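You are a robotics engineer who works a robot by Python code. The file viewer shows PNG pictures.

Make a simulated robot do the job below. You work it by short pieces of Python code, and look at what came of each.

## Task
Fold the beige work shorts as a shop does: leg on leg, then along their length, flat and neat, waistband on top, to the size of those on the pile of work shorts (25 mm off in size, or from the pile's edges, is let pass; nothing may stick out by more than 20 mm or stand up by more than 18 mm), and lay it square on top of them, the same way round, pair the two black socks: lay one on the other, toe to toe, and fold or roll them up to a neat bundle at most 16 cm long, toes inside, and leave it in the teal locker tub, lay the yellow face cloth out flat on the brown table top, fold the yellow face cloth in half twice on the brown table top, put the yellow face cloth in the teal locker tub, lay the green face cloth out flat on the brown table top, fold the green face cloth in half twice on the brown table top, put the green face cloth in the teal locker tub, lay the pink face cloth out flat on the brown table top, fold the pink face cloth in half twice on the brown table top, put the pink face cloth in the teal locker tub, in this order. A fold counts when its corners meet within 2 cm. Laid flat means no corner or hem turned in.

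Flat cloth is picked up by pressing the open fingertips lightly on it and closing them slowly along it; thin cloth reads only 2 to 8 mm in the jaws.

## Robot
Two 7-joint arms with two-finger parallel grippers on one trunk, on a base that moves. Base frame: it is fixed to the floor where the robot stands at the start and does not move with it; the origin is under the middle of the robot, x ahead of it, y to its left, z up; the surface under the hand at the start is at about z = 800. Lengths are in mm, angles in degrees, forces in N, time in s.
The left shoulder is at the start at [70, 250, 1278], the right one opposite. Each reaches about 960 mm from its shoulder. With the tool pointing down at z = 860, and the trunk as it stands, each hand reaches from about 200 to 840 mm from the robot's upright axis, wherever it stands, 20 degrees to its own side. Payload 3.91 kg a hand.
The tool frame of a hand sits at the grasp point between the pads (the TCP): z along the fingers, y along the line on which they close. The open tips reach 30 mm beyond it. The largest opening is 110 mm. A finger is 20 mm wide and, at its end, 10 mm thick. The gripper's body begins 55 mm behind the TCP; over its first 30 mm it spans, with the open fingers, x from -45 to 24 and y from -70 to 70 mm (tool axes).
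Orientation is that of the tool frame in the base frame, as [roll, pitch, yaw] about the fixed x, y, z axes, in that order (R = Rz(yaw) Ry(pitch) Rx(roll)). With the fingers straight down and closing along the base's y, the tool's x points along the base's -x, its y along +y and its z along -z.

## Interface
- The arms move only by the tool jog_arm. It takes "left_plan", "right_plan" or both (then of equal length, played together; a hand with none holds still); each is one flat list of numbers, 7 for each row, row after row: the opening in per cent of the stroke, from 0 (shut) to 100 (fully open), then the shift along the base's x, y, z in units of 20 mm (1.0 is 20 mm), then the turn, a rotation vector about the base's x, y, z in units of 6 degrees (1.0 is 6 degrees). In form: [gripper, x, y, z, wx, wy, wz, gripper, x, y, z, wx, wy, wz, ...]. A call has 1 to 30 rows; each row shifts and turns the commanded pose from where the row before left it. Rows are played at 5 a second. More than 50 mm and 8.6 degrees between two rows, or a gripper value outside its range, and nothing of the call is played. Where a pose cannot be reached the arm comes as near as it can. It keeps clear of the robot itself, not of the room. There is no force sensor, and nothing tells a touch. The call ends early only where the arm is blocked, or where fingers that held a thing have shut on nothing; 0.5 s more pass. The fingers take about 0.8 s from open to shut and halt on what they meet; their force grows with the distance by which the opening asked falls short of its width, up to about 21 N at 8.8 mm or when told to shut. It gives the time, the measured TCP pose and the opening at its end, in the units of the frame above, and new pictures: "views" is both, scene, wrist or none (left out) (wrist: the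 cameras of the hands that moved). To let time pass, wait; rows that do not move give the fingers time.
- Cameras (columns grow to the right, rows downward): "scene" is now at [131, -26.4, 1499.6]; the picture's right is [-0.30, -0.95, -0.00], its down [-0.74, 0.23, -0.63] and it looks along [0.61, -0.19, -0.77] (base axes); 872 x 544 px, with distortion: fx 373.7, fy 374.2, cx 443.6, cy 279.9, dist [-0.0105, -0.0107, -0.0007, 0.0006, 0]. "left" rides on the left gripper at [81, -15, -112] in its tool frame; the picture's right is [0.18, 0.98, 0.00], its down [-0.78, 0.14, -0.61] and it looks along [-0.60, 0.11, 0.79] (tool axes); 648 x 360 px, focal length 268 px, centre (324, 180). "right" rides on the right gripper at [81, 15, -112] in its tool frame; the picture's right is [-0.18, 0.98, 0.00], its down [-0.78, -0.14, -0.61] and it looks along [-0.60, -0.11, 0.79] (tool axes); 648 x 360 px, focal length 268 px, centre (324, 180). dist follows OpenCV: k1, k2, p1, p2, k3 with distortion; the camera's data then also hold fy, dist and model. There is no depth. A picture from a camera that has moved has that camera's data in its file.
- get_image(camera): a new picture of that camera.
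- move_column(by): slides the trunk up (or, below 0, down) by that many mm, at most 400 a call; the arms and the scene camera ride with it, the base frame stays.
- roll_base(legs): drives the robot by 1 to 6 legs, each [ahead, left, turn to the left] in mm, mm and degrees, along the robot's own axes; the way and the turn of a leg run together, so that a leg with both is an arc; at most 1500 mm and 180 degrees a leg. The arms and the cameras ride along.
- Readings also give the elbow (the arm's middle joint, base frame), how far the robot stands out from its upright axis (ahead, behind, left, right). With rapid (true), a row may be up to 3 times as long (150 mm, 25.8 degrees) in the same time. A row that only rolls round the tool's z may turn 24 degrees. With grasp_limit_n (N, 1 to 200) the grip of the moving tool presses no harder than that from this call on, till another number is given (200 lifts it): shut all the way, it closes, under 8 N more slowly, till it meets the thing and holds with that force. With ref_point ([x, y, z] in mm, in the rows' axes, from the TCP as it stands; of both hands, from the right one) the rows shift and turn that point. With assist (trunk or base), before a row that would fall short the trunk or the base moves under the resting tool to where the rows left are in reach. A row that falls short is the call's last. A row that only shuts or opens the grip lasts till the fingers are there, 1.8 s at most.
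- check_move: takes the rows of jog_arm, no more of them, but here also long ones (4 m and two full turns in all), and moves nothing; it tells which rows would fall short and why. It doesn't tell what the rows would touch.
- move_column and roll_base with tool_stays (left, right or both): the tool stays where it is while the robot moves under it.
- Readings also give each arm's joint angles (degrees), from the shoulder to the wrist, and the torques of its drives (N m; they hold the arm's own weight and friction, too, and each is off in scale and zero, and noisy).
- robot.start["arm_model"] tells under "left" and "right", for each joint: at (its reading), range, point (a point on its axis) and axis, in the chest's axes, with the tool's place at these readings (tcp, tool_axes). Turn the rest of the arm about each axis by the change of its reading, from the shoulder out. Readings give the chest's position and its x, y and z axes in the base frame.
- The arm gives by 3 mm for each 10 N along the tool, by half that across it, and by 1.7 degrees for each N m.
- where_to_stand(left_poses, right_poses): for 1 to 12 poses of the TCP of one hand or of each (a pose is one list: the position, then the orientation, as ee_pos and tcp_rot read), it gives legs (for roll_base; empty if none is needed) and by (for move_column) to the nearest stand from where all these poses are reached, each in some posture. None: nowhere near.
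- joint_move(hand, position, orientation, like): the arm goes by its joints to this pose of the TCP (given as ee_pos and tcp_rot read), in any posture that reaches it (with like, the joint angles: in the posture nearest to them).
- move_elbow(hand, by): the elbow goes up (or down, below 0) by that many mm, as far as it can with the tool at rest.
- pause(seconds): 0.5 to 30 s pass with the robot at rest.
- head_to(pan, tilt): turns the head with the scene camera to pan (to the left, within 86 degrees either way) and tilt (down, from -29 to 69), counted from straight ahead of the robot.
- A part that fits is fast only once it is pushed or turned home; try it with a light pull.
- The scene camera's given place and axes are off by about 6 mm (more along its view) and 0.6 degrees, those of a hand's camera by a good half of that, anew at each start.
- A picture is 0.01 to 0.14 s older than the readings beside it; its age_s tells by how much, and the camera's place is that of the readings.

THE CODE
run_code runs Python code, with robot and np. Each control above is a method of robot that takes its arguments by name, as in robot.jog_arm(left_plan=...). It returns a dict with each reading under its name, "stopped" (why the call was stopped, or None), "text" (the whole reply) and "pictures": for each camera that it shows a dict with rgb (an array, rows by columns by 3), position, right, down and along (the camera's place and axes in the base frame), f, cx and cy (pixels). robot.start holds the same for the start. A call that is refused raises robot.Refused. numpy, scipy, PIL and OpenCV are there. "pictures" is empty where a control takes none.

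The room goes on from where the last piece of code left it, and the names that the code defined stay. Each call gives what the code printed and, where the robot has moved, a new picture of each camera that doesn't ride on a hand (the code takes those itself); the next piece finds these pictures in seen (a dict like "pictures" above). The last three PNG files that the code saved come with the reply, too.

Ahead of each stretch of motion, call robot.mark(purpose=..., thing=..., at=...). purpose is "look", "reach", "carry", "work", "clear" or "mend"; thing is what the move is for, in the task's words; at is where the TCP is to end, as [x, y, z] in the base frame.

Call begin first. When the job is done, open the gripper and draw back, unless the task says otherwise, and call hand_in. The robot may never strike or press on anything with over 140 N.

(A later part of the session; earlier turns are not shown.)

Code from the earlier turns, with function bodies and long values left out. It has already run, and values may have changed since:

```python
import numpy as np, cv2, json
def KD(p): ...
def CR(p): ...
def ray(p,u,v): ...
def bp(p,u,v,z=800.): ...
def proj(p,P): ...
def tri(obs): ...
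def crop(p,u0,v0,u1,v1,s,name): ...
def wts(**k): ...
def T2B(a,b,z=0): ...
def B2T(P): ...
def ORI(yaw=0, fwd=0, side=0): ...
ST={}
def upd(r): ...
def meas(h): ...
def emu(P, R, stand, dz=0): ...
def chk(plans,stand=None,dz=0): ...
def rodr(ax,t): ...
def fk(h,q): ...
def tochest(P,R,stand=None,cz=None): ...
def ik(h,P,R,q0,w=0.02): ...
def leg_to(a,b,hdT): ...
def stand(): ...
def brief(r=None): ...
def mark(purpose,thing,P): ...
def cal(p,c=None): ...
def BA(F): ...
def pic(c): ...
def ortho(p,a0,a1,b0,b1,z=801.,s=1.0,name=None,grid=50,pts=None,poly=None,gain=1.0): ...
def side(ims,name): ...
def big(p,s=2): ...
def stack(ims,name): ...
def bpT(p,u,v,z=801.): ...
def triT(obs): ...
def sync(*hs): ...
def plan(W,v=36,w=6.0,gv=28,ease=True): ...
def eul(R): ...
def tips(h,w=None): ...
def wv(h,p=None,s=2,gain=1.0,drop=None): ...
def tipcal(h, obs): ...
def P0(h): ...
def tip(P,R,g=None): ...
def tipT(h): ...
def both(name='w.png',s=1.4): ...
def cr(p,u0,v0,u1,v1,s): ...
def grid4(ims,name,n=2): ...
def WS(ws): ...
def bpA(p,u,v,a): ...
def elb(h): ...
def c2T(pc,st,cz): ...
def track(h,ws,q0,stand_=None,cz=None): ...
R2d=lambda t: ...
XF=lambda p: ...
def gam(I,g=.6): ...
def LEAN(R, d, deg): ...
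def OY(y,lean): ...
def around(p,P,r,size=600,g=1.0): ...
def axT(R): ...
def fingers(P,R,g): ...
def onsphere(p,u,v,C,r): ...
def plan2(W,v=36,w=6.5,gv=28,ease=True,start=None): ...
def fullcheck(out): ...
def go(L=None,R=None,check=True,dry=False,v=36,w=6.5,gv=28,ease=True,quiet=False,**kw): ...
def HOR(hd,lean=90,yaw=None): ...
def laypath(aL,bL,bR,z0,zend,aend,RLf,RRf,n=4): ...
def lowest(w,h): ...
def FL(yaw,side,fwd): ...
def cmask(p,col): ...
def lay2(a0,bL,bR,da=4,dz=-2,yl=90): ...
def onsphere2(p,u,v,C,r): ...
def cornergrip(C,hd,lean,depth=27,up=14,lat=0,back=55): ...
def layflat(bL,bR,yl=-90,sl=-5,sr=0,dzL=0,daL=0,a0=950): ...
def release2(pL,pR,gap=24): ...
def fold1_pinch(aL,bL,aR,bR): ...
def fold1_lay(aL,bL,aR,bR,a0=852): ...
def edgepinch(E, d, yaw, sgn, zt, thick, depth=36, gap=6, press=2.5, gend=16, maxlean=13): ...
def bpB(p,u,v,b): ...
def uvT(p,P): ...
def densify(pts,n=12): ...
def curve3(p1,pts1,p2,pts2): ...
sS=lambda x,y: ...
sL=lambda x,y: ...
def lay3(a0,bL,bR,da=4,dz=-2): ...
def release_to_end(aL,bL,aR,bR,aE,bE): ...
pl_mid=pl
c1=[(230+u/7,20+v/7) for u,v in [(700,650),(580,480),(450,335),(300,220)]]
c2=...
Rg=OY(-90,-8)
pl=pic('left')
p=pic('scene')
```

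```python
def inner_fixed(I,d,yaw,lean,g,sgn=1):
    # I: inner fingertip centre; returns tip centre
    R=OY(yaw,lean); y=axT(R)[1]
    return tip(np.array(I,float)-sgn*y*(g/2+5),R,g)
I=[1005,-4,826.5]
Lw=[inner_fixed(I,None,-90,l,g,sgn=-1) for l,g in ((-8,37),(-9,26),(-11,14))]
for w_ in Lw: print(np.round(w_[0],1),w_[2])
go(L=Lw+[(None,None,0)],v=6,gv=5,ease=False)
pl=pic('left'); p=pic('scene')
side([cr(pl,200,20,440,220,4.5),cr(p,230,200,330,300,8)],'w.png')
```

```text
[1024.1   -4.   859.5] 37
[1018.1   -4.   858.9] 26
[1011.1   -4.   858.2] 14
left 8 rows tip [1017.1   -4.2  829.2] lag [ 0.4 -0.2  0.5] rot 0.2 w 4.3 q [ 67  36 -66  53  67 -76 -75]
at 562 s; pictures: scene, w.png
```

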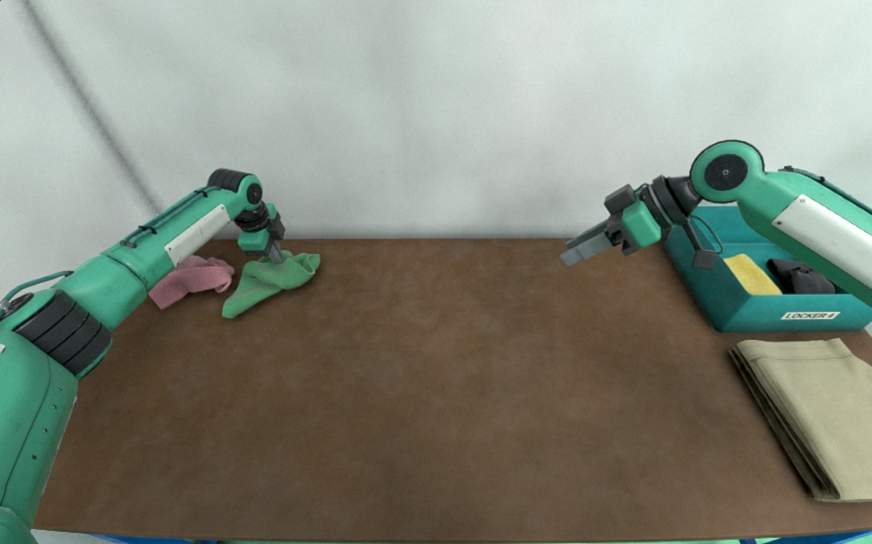

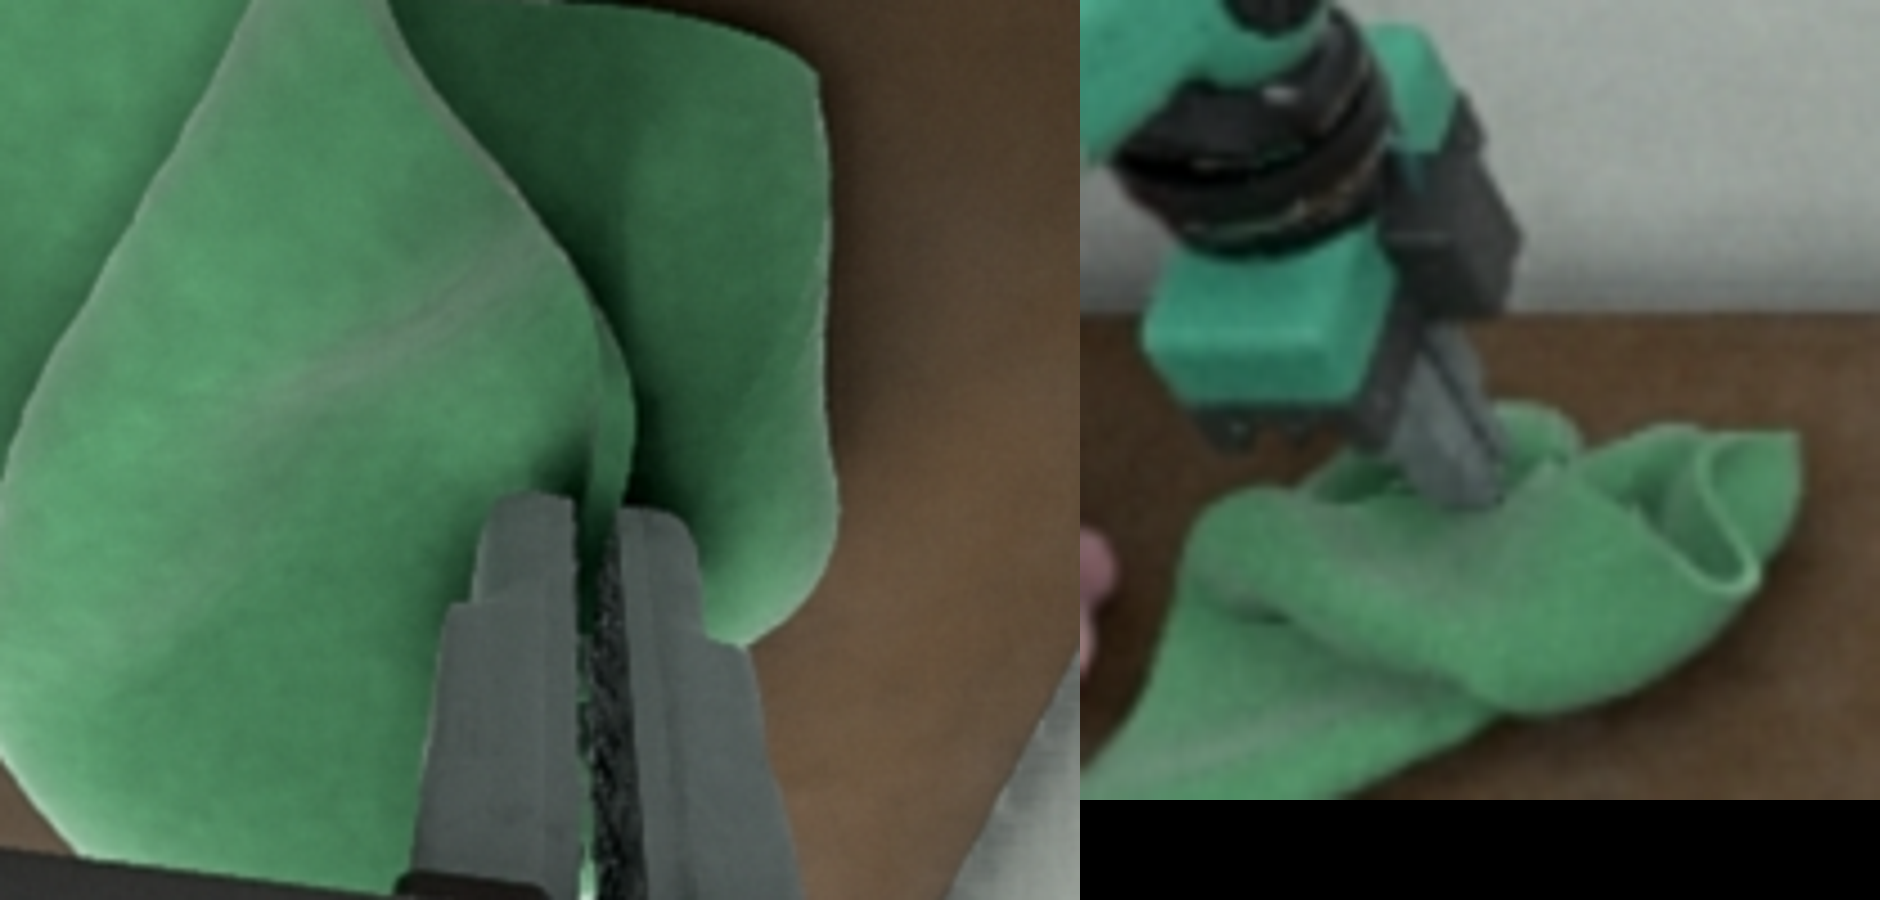

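```python
Lw=[tip([1008,-12,890],ORI(-90,10,-2)),tip([970,-80,1020],ORI(-90,9,-6)),tip([910,-220,1155],ORI(-90,8,-10)),tip([883,-316,1212],ORI(-90,8,-12))]
track('left',WS(Lw),np.array(ST['left_joint angles']))
mark('carry','green face cloth',T2B(*Lw[-1][0]))
go(L=Lw,v=[14,26,32,24])
both(); 
```

```text
left [1003.  -11.  920.] q [ 70.  38. -65.  58.  69. -82. -73.] err 0.0 elbowT [ 610.   84. 1099.]
left [ 965.  -77. 1049.] q [ 77.  40. -62.  73.  75. -95. -61.] err 0.0 elbowT [ 612.   96. 1141.]
left [ 906. -215. 1184.] q [  86.   32.  -58.   82.   83. -106.  -41.] err 0.0 elbowT [ 649.   48. 1192.]
left [ 879. -310. 1241.] q [  92.   22.  -58.   81.   86. -109.  -30.] err 0.0 elbowT [ 676.  -14. 1225.]
left 24 rows tip [ 882.4 -316.4 1212.7] lag [-0.5 -0.4  0.7] rot 0.2 w 4.3 q [  98   25  -68   82   93 -102  -30]
at 568 s; pictures: scene, w.png
```

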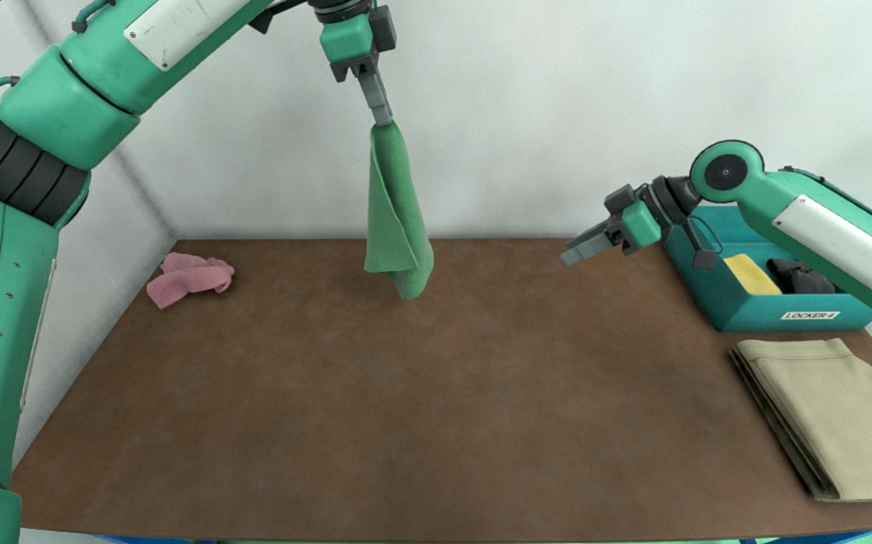

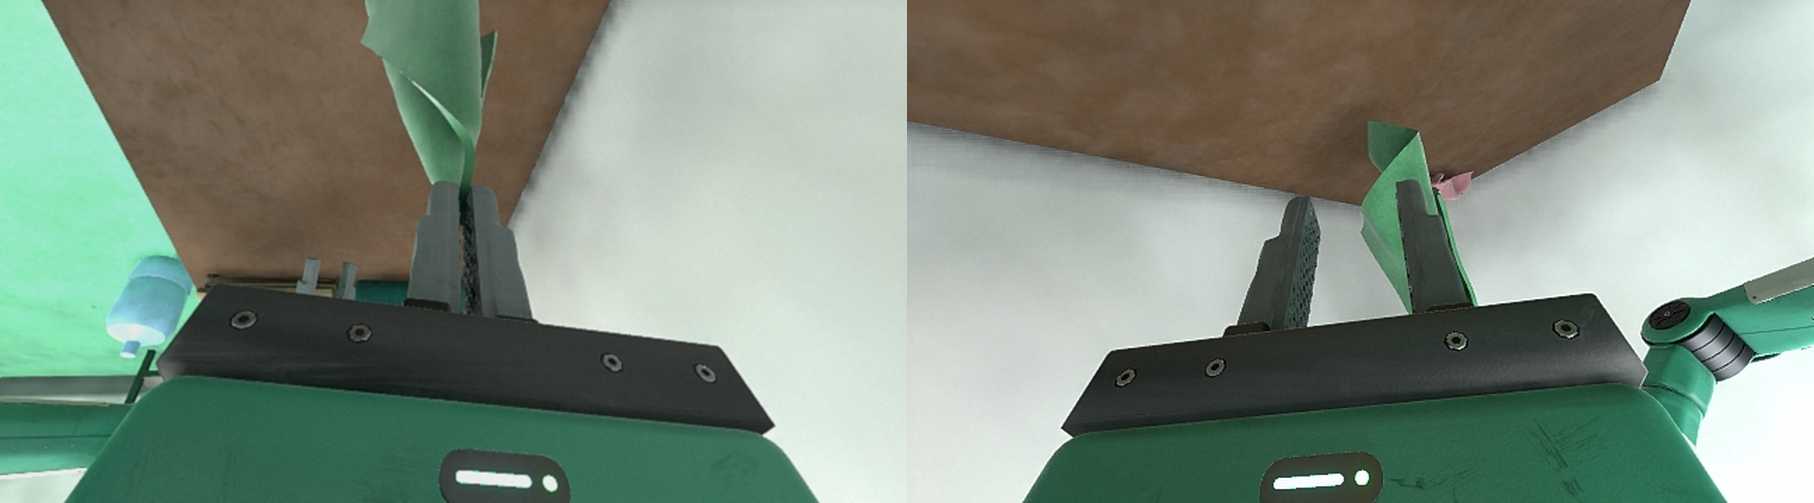

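```python
mark('carry','green face cloth',T2B(876,-596,1241))
upd(robot.roll_base(legs=[leg_to(222,-680,0)])); sync()
print(stand(),tipT('left'),tipT('right'),ST['left_gripper_width'],ST['stopped'])
upd(robot.pause(seconds=1.5))
p=pic('scene'); pl=pic('left'); pr=pic('right')
side([cr(p,330,100,480,320,4),cr(pl,220,0,420,200,3.4),cr(pr,280,60,440,240,3.8)],'w.png')
```

```text
[ 221. -687.    0.] [ 879.2 -601.5 1212.4] [ 800.8 -873.4 1031.9] 4.3 None
at 572 s; pictures: scene, w.png
```

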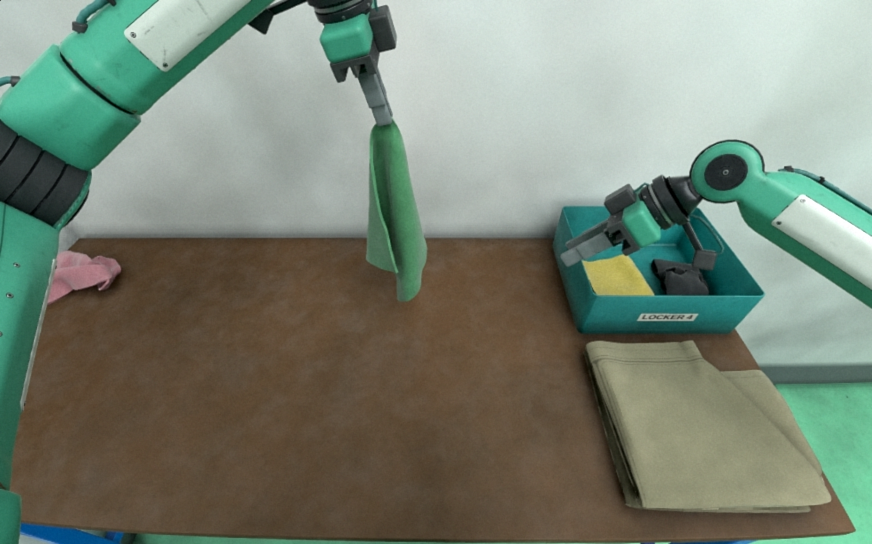

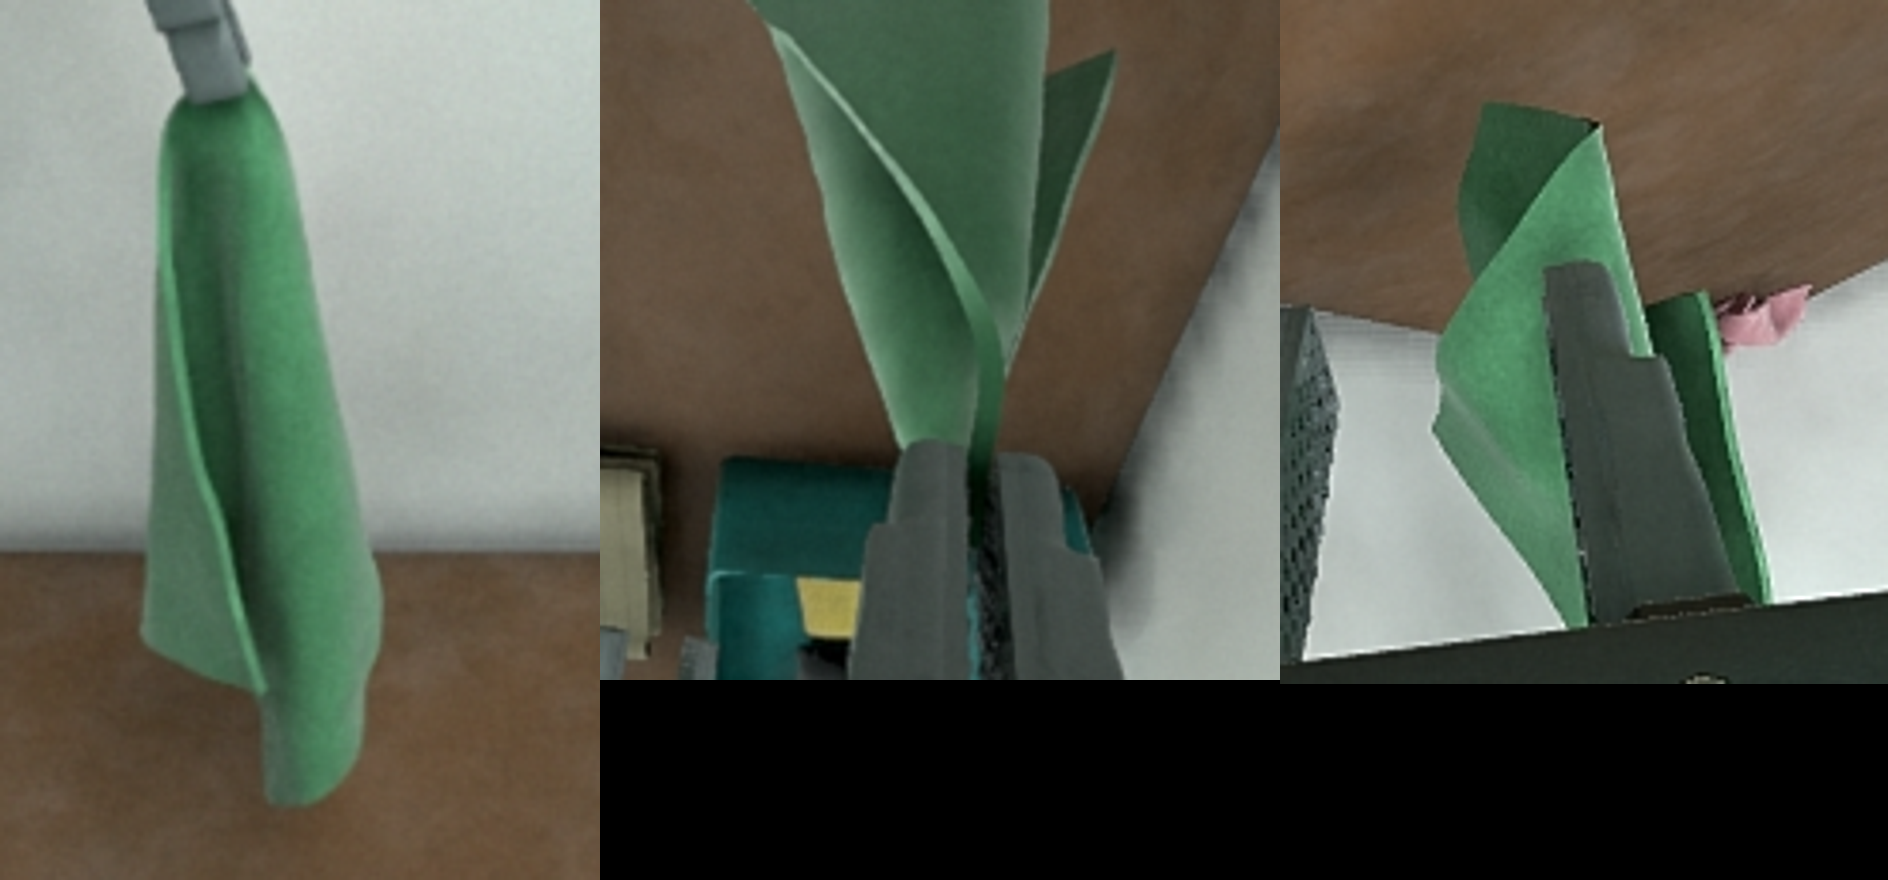

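```python
print('near',triT([(p,330+263/4,100+693/4),(pr,280+(1705-1280)/3.8,60+293/3.8)]))
print('far',triT([(pl,220+(1114-600)/3.4,50/3.4),(pr,280+(1435-1280)/3.8,60+430/3.8)]))
print('bottom',triT([(p,330+270/4,100+800/4),(pr,280+(1598-1280)/3.8,60+125/3.8)]))
big(pl,2.4).save('c.png')
print(ST["left joints allow a turn about the tool's z of"])
```

```text
near (array([ 823.2, -598.5,  967.1]), array([2.4, 2.4]))
far (array([ 961.3, -604.3,  964. ]), array([0.3, 0.3]))
bottom (array([ 838.9, -591.8,  874.6]), array([4.5, 4.5]))
[140.0, -200.0]
at 572 s; pictures: c.png
```

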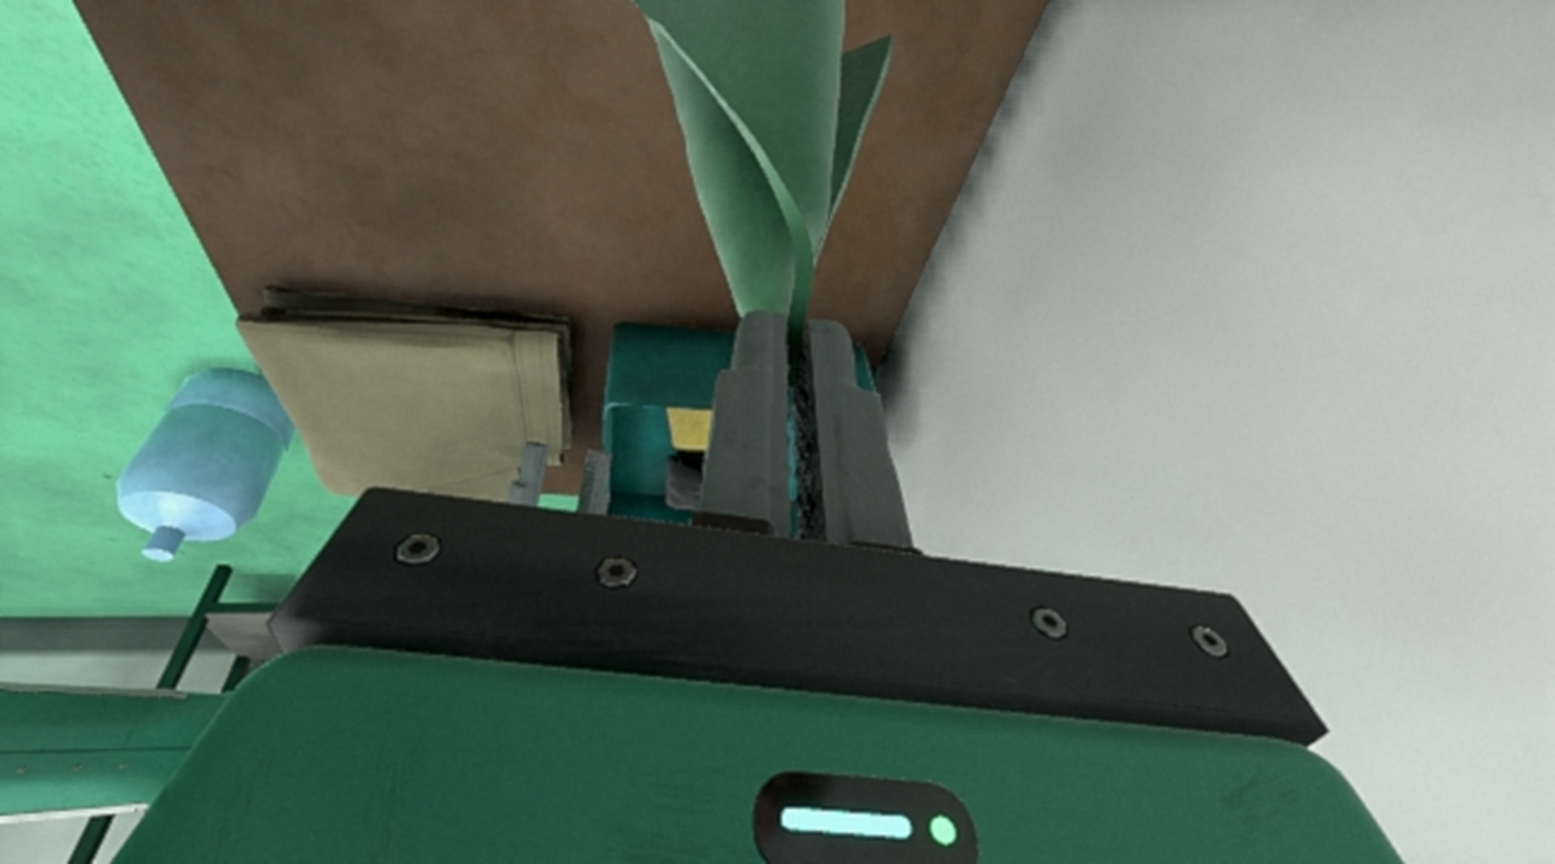

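```python
Lw=[tip([879,-601,1212],ORI(y,8,-12)) for y in (-135,-180,-222)]
Rw=[tip([806,-840,1027],HOR(72,52),34),tip([812,-805,1022],HOR(79,60),34),tip([817,-778,1018],HOR(84,65),34)]
track('right',WS(Rw),np.array(ST['right_joint angles']))
mark('reach','green face cloth',T2B(*Rw[-1][0]))
go(L=Lw,R=Rw,v=24,w=7)
upd(robot.pause(seconds=2))
p=pic('scene'); pl=pic('left'); pr=pic('right')
side([cr(p,350,100,560,320,3.6),cr(pr,150,0,480,240,3.4)],'w.png')
```

```text
right [ 799. -862. 1045.] q [ 60.  58. -58. 111. 101. -54. -30.] err 0.0 elbowT [  495. -1263.  1098.]
right [ 807. -831. 1037.] q [ 55.  52. -55. 107. 109. -52. -43.] err 0.0 elbowT [  510. -1241.  1066.]
right [ 814. -805. 1031.] q [ 53.  47. -53. 102. 114. -53. -51.] err 0.0 elbowT [  524. -1219.  1043.]
left 21 rows tip [ 879.2 -600.6 1212. ] lag [0.3 0.3 0. ] rot 0.3 w 3.9 q [  96   24  -65   82   91 -104 -162]
right 21 rows tip [ 817.3 -776.1 1018.1] lag [0.3 1.9 0. ] rot 0.1 w 35.1 q [ 53  48 -54 103 114 -52 -50]
at 579 s; pictures: scene, w.png
```

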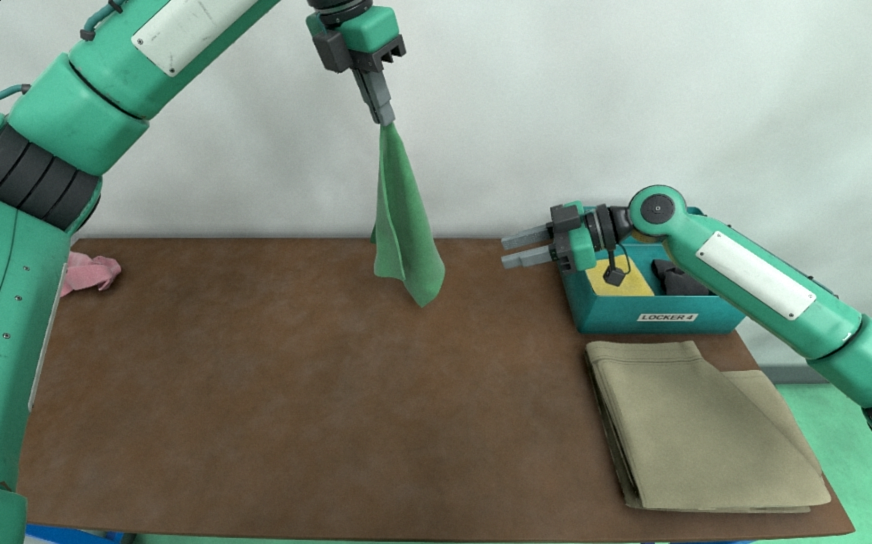

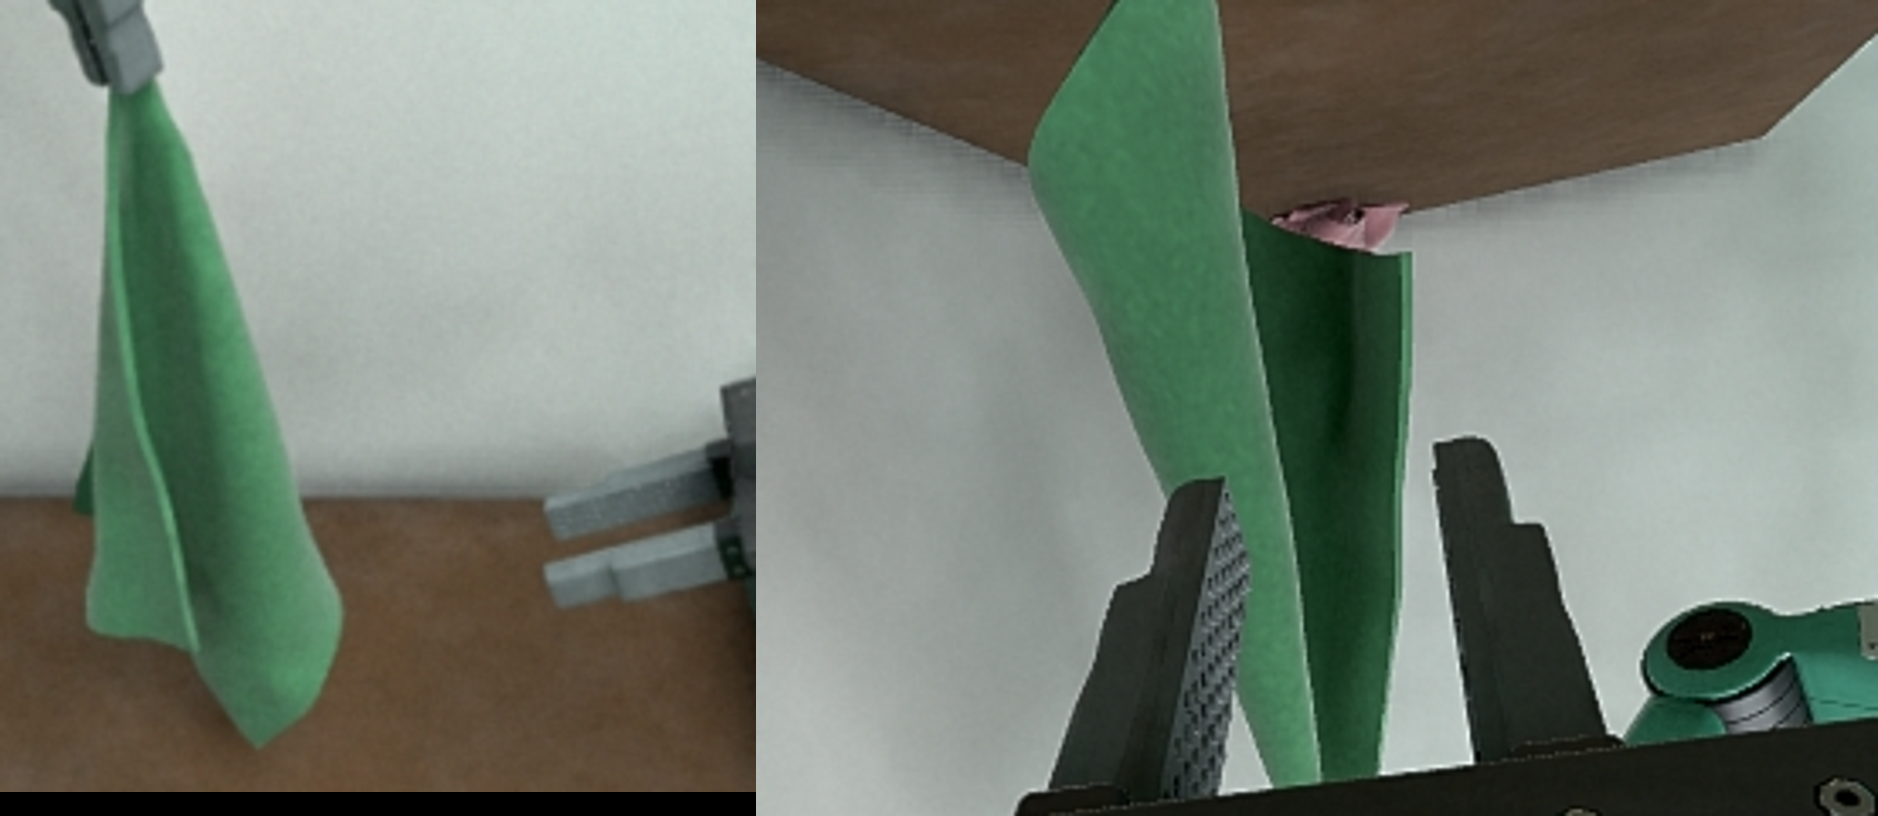

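```python
C,e=triT([(p,350+198/3.6,100+654/3.6),(pr,150+(1408-756)/3.4,253/3.4)]);print('corner',C,e)
print('fold',triT([(p,350+90/3.6,100+628/3.6),(pr,150+(1250-756)/3.4,212/3.4)]))
c1=[(350+u/3.6,100+v/3.6) for u,v in [(183,590),(168,510),(145,440)]]
c2=[(150+(u-756)/3.4,v/3.4) for u,v in [(1406,253),(1405,400),(1399,550),(1386,700),(1378,775)]]
for r in curve3(p,c1,pr,c2): print('hem',r)
c1=[(350+u/3.6,100+v/3.6) for u,v in [(170,642),(140,637),(110,635)]]
c2=[(150+(u-756)/3.4,v/3.4) for u,v in [(1408,253),(1370,254),(1320,243),(1280,228),(1245,210)]]
for r in curve3(p,c1,pr,c2): print('low hem',r)
big(pl,2.4).save('c.png')
```

```text
corner [ 816.1 -613.9  955.1] [1.5 1.5]
fold (array([ 880.6, -547. ,  914.1]), array([2.9, 2.9]))
hem (array([ 822.9, -609.3,  993. ]), array([0.4, 0.4]))
hem (array([ 831.2, -605.6, 1035.6]), array([0.1, 0.1]))
hem (array([ 839.3, -598. , 1068.9]), array([0.3, 0.3]))
low hem (array([ 832.6, -598. ,  948.4]), array([0.1, 0.1]))
low hem (array([ 840.9, -581.6,  943.3]), array([0.2, 0.2]))
low hem (array([ 846.5, -565.2,  939.3]), array([0., 0.]))
at 579 s; pictures: c.png
```

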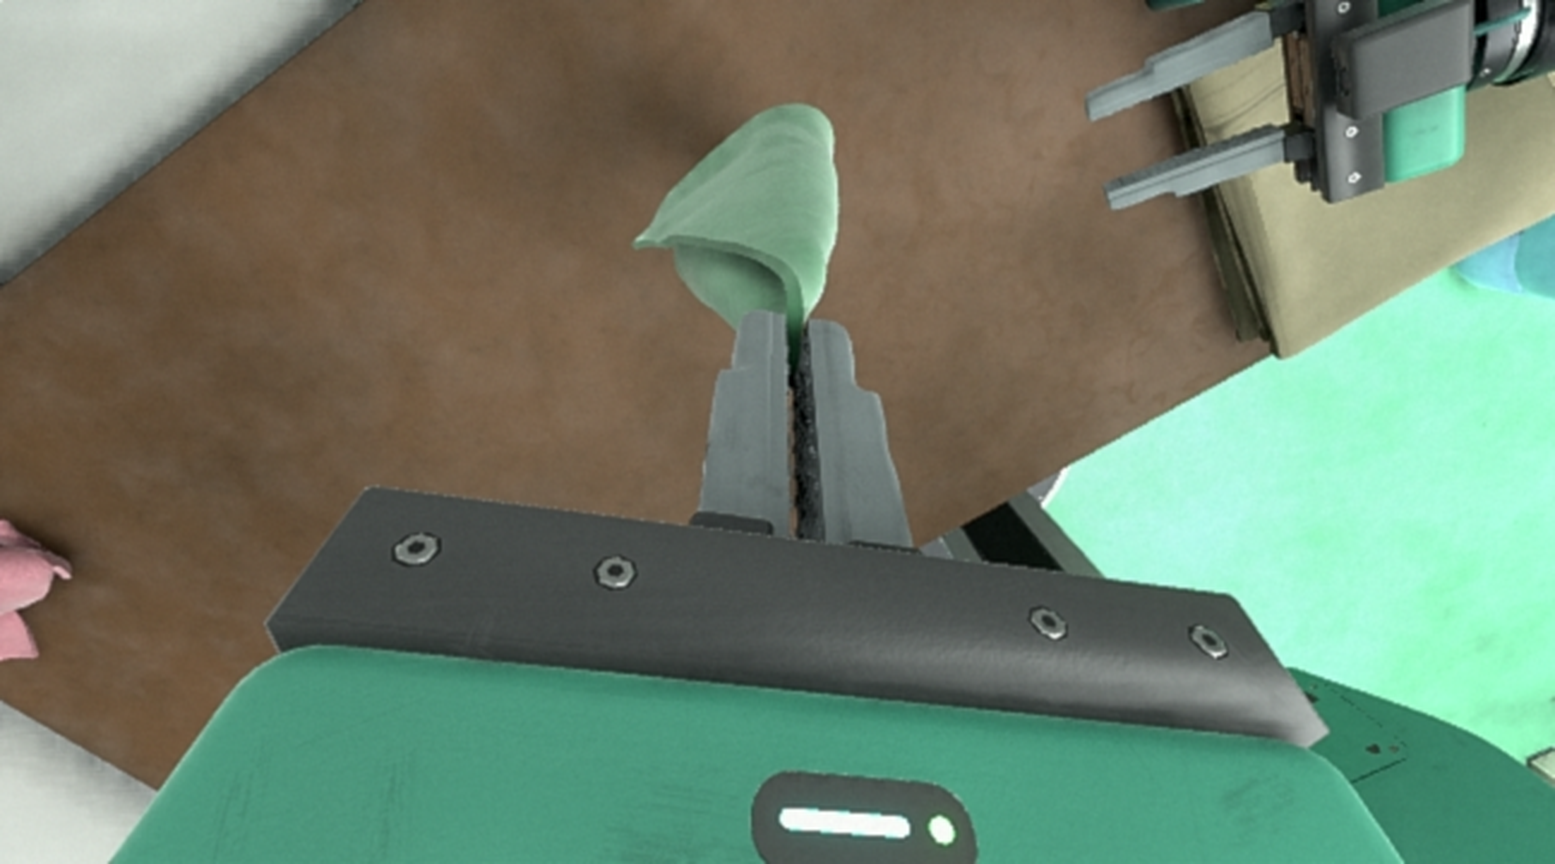

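```python
import time
time.sleep(1.0)
p2=pic('scene'); pr2=pic('right')
side([cr(pr,280,40,380,140,7),cr(pr2,280,40,380,140,7)],'c.png')
pre,g2,Rh=cornergrip(C,62,65,depth=27,up=13,lat=-3,back=58)
print(pre,g2)
track('right',WS([tip([800,-700,995],HOR(70,65)),tip(pre,Rh),tip(g2,Rh)]),np.array(ST['right_joint angles']))
```

```text
[ 808.13807938 -635.26435824  979.98316735] [ 832.8162519  -588.85146606  955.47130816]
right [ 791. -726. 1008.] q [ 47.  41. -55. 113.  78. -41. -17.] err 0.0 elbowT [  530. -1186.  1002.]
right [ 795. -659.  993.] q [ 43.  29. -53. 113.  53. -46.   2.] err 0.0 elbowT [  544. -1117.   952.]
right [ 820. -613.  968.] q [ 44.  22. -56. 104.  50. -44.   0.] err 0.0 elbowT [  561. -1071.   941.]
at 580 s; pictures: c.png
```

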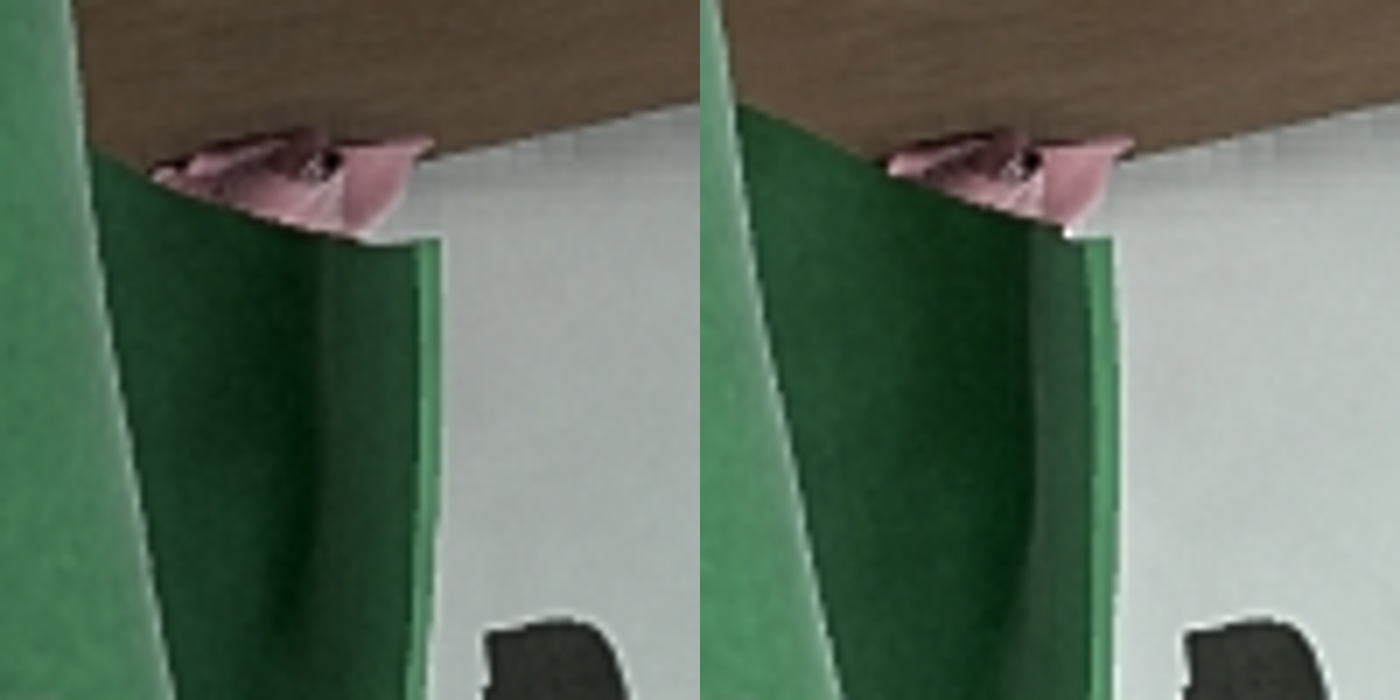

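```python
print(elb('right'))
for hd,ln in ((70,60),(72,56),(66,56)):
    pre,g2,Rh=cornergrip(C,hd,ln,depth=27,up=13,lat=-3,back=58)
    track('right',WS([tip(pre,Rh),tip(g2,Rh)]),np.array(ST['right_joint angles']))
ims=[]
for i in range(4):
    ims.append(cr(pic('right'),290,50,360,120,6)); time.sleep(0.45)
side(ims,'c.png')
```

```text
[  523. -1221.  1046.]
right [ 803. -658.  997.] q [ 50.  30. -57. 108.  68. -49.  -9.] err 0.0 elbowT [  570. -1120.   984.]
right [ 820. -611.  968.] q [ 50.  23. -59. 101.  64. -47. -10.] err 0.0 elbowT [  584. -1076.   970.]
right [ 806. -656. 1000.] q [ 54.  30. -60. 107.  71. -52.  -9.] err 0.0 elbowT [  587. -1119.  1006.]
right [ 820. -610.  968.] q [ 54.  23. -63. 100.  67. -49. -10.] err 0.0 elbowT [  599. -1077.   991.]
right [ 801. -655. 1000.] q [ 50.  28. -56. 110.  60. -55.  -1.] err 0.0 elbowT [  576. -1108.   981.]
right [ 821. -611.  968.] q [ 50.  22. -58. 102.  57. -53.  -2.] err 0.0 elbowT [  587. -1066.   967.]
at 580 s; pictures: c.png
```

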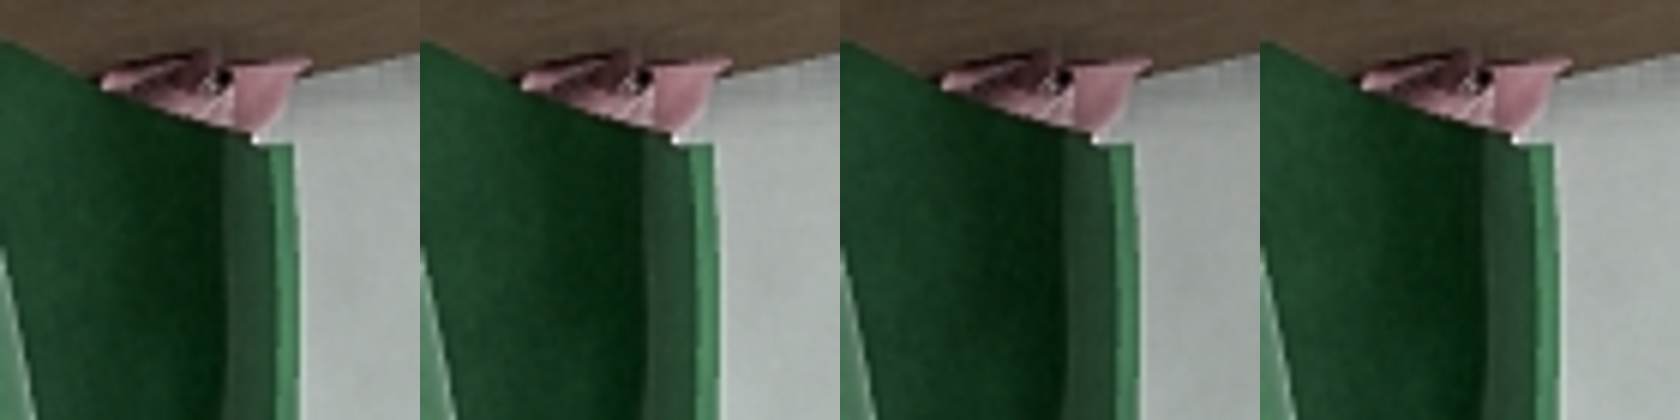

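```python
pre,g2,Rh=cornergrip(C+[2,-3,0],70,60,depth=27,up=13,lat=-2,back=64)
mark('reach','green face cloth',T2B(*tip(g2,Rh)[0]))
go(R=[tip([803,-700,1005],HOR(75,62),34),tip(pre,Rh,34)],v=[24,14])
p=pic('scene'); pr=pic('right')
side([cr(p,350,180,520,320,5),cr(pr,200,0,460,240,3.4)],'w.png')
```

```text
right 9 rows tip [ 811.6 -639.8  985.1] lag [0.4 1.8 0.2] rot 0.2 w 35.1 q [ 59  35 -68 110  70 -41  -4]
at 582 s; pictures: scene, w.png
```

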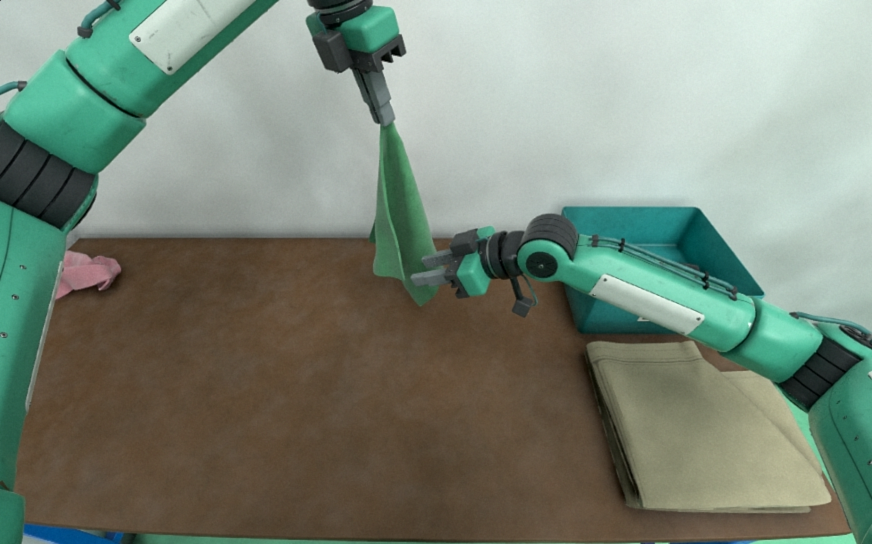

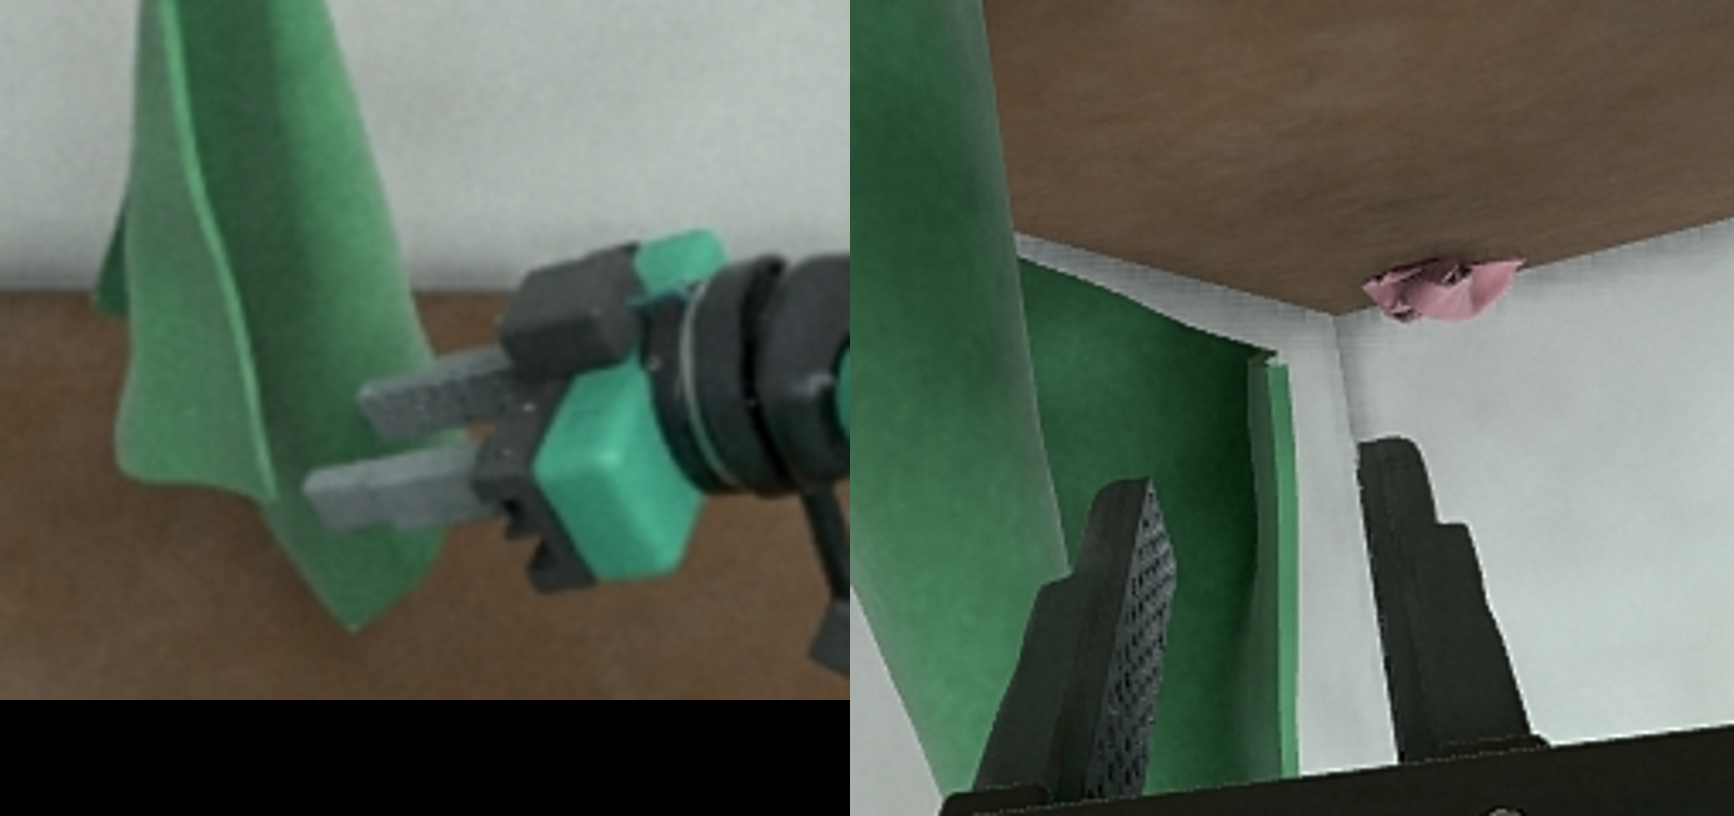

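```python
C,e=triT([(p,350+273/5,180+501/5),(pr,200+(1276-850)/3.4,362/3.4)]);print('corner',C,e,elb('right'))
pre,g2,Rh=cornergrip(C,70,60,depth=25,up=12,lat=-1,back=64); print(g2)
go(R=[tip(g2,Rh,34)],v=12)
p=pic('scene'); pr=pic('right')
side([cr(p,350,180,520,320,5),cr(pr,200,0,460,240,3.4)],'w.png')
```

```text
corner [ 818.5 -612.5  956.8] [1.1 1.1] [  586. -1149.  1037.]
[ 828.8967668  -586.85892238  954.69230485]
right 7 rows tip [ 828.8 -584.7  954.4] lag [-0.   2.1 -0.3] rot 0.2 w 35.1 q [ 58  27 -70 102  66 -39  -3]
at 585 s; pictures: scene, w.png
```

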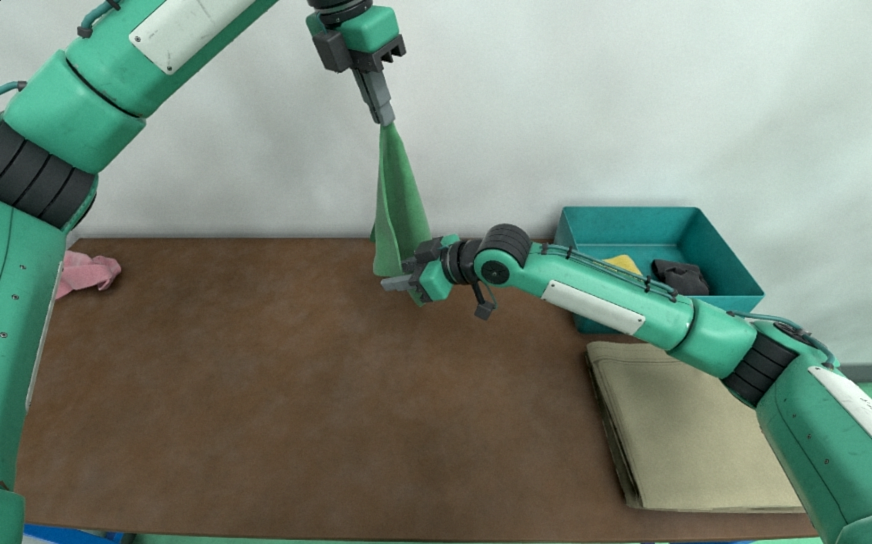

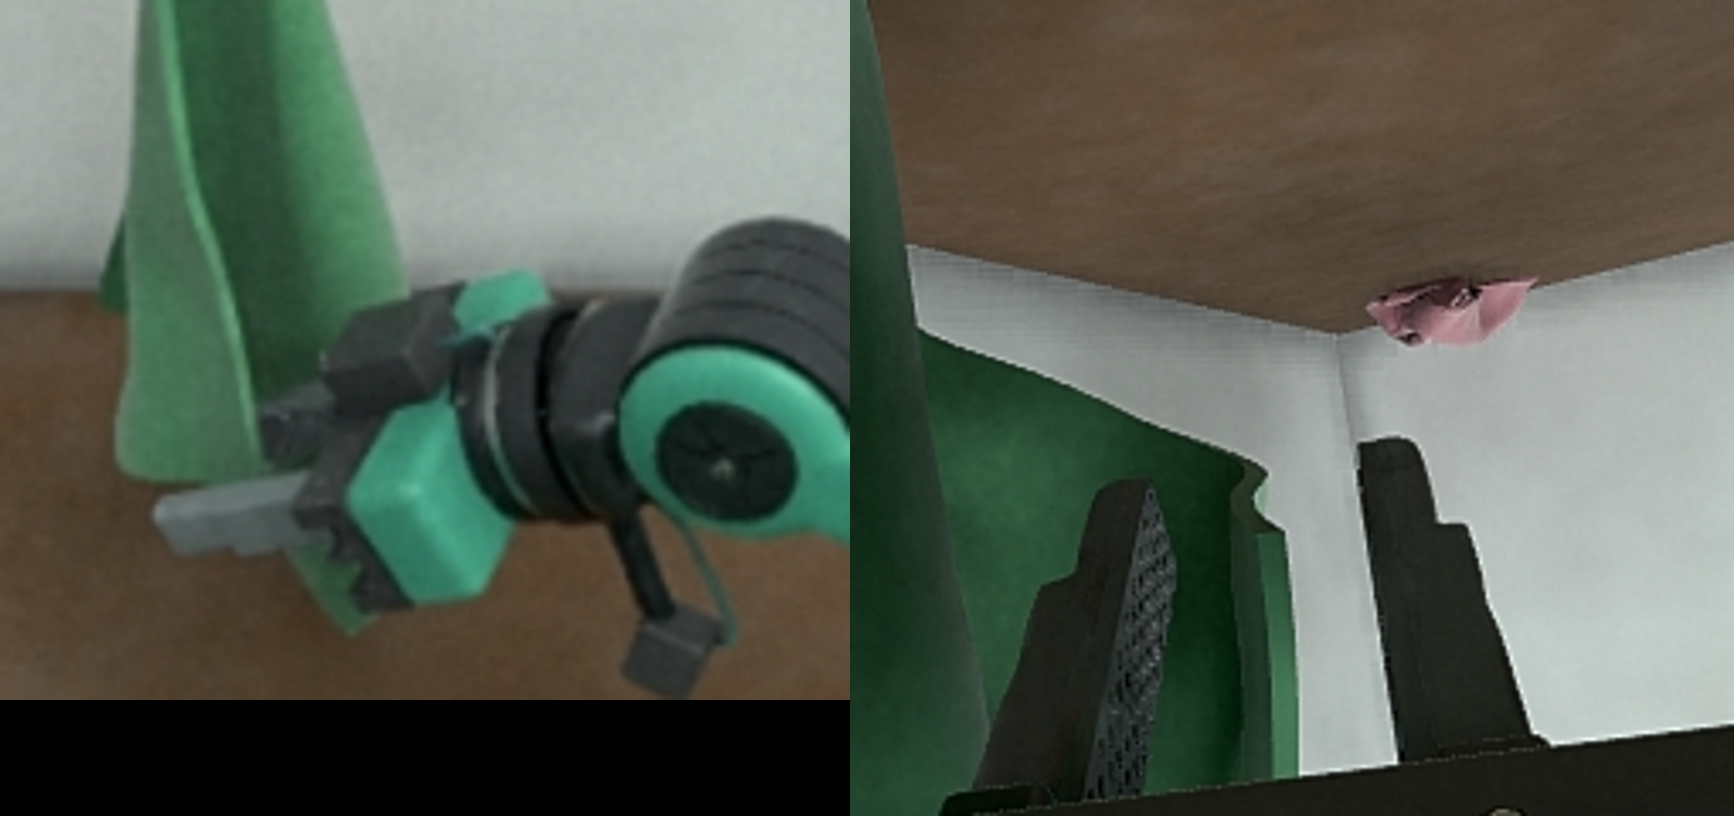

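```python
go(R=[(None,None,0)],gv=14,ease=False)
if ST['right_gripper_width']>2.5:
    Lw=[tip([890,-590,1202],ORI(-185,9,-13)),tip([920,-570,1165],ORI(-135,12,-15)),tip([948,-553,1116],FL(-90,-18,15))]
    Rw=[tip([850,-665,985],HOR(76,50)),tip([895,-745,1038],HOR(84,28)),tip([950,-797,1097],FL(90,-2,15))]
    mark('work','green face cloth',T2B(*Rw[-1][0]))
    go(L=Lw,R=Rw,v=26,w=7)
p=pic('scene'); both(); cr(p,280,100,600,340,5).save('c.png')
```

```text
right 1 rows tip [ 829.1 -584.7  954.3] lag [ 0.3  2.2 -0.4] rot 0.2 w 3.1 q [ 58  27 -70 102  66 -39  -3]
left 21 rows tip [ 948.1 -551.9 1115.4] lag [-0.1  1.2 -0.7] rot 0.3 w 3.9 q [ 86  31 -65  82  84 -88 -44]
right 21 rows tip [ 950.5 -795.1 1095.9] lag [ 0.5  1.9 -1.1] rot 0.2 w 3.1 q [ 96  24 -83  78  80 -93 -36]
at 590 s; pictures: scene, w.png, c.png
```

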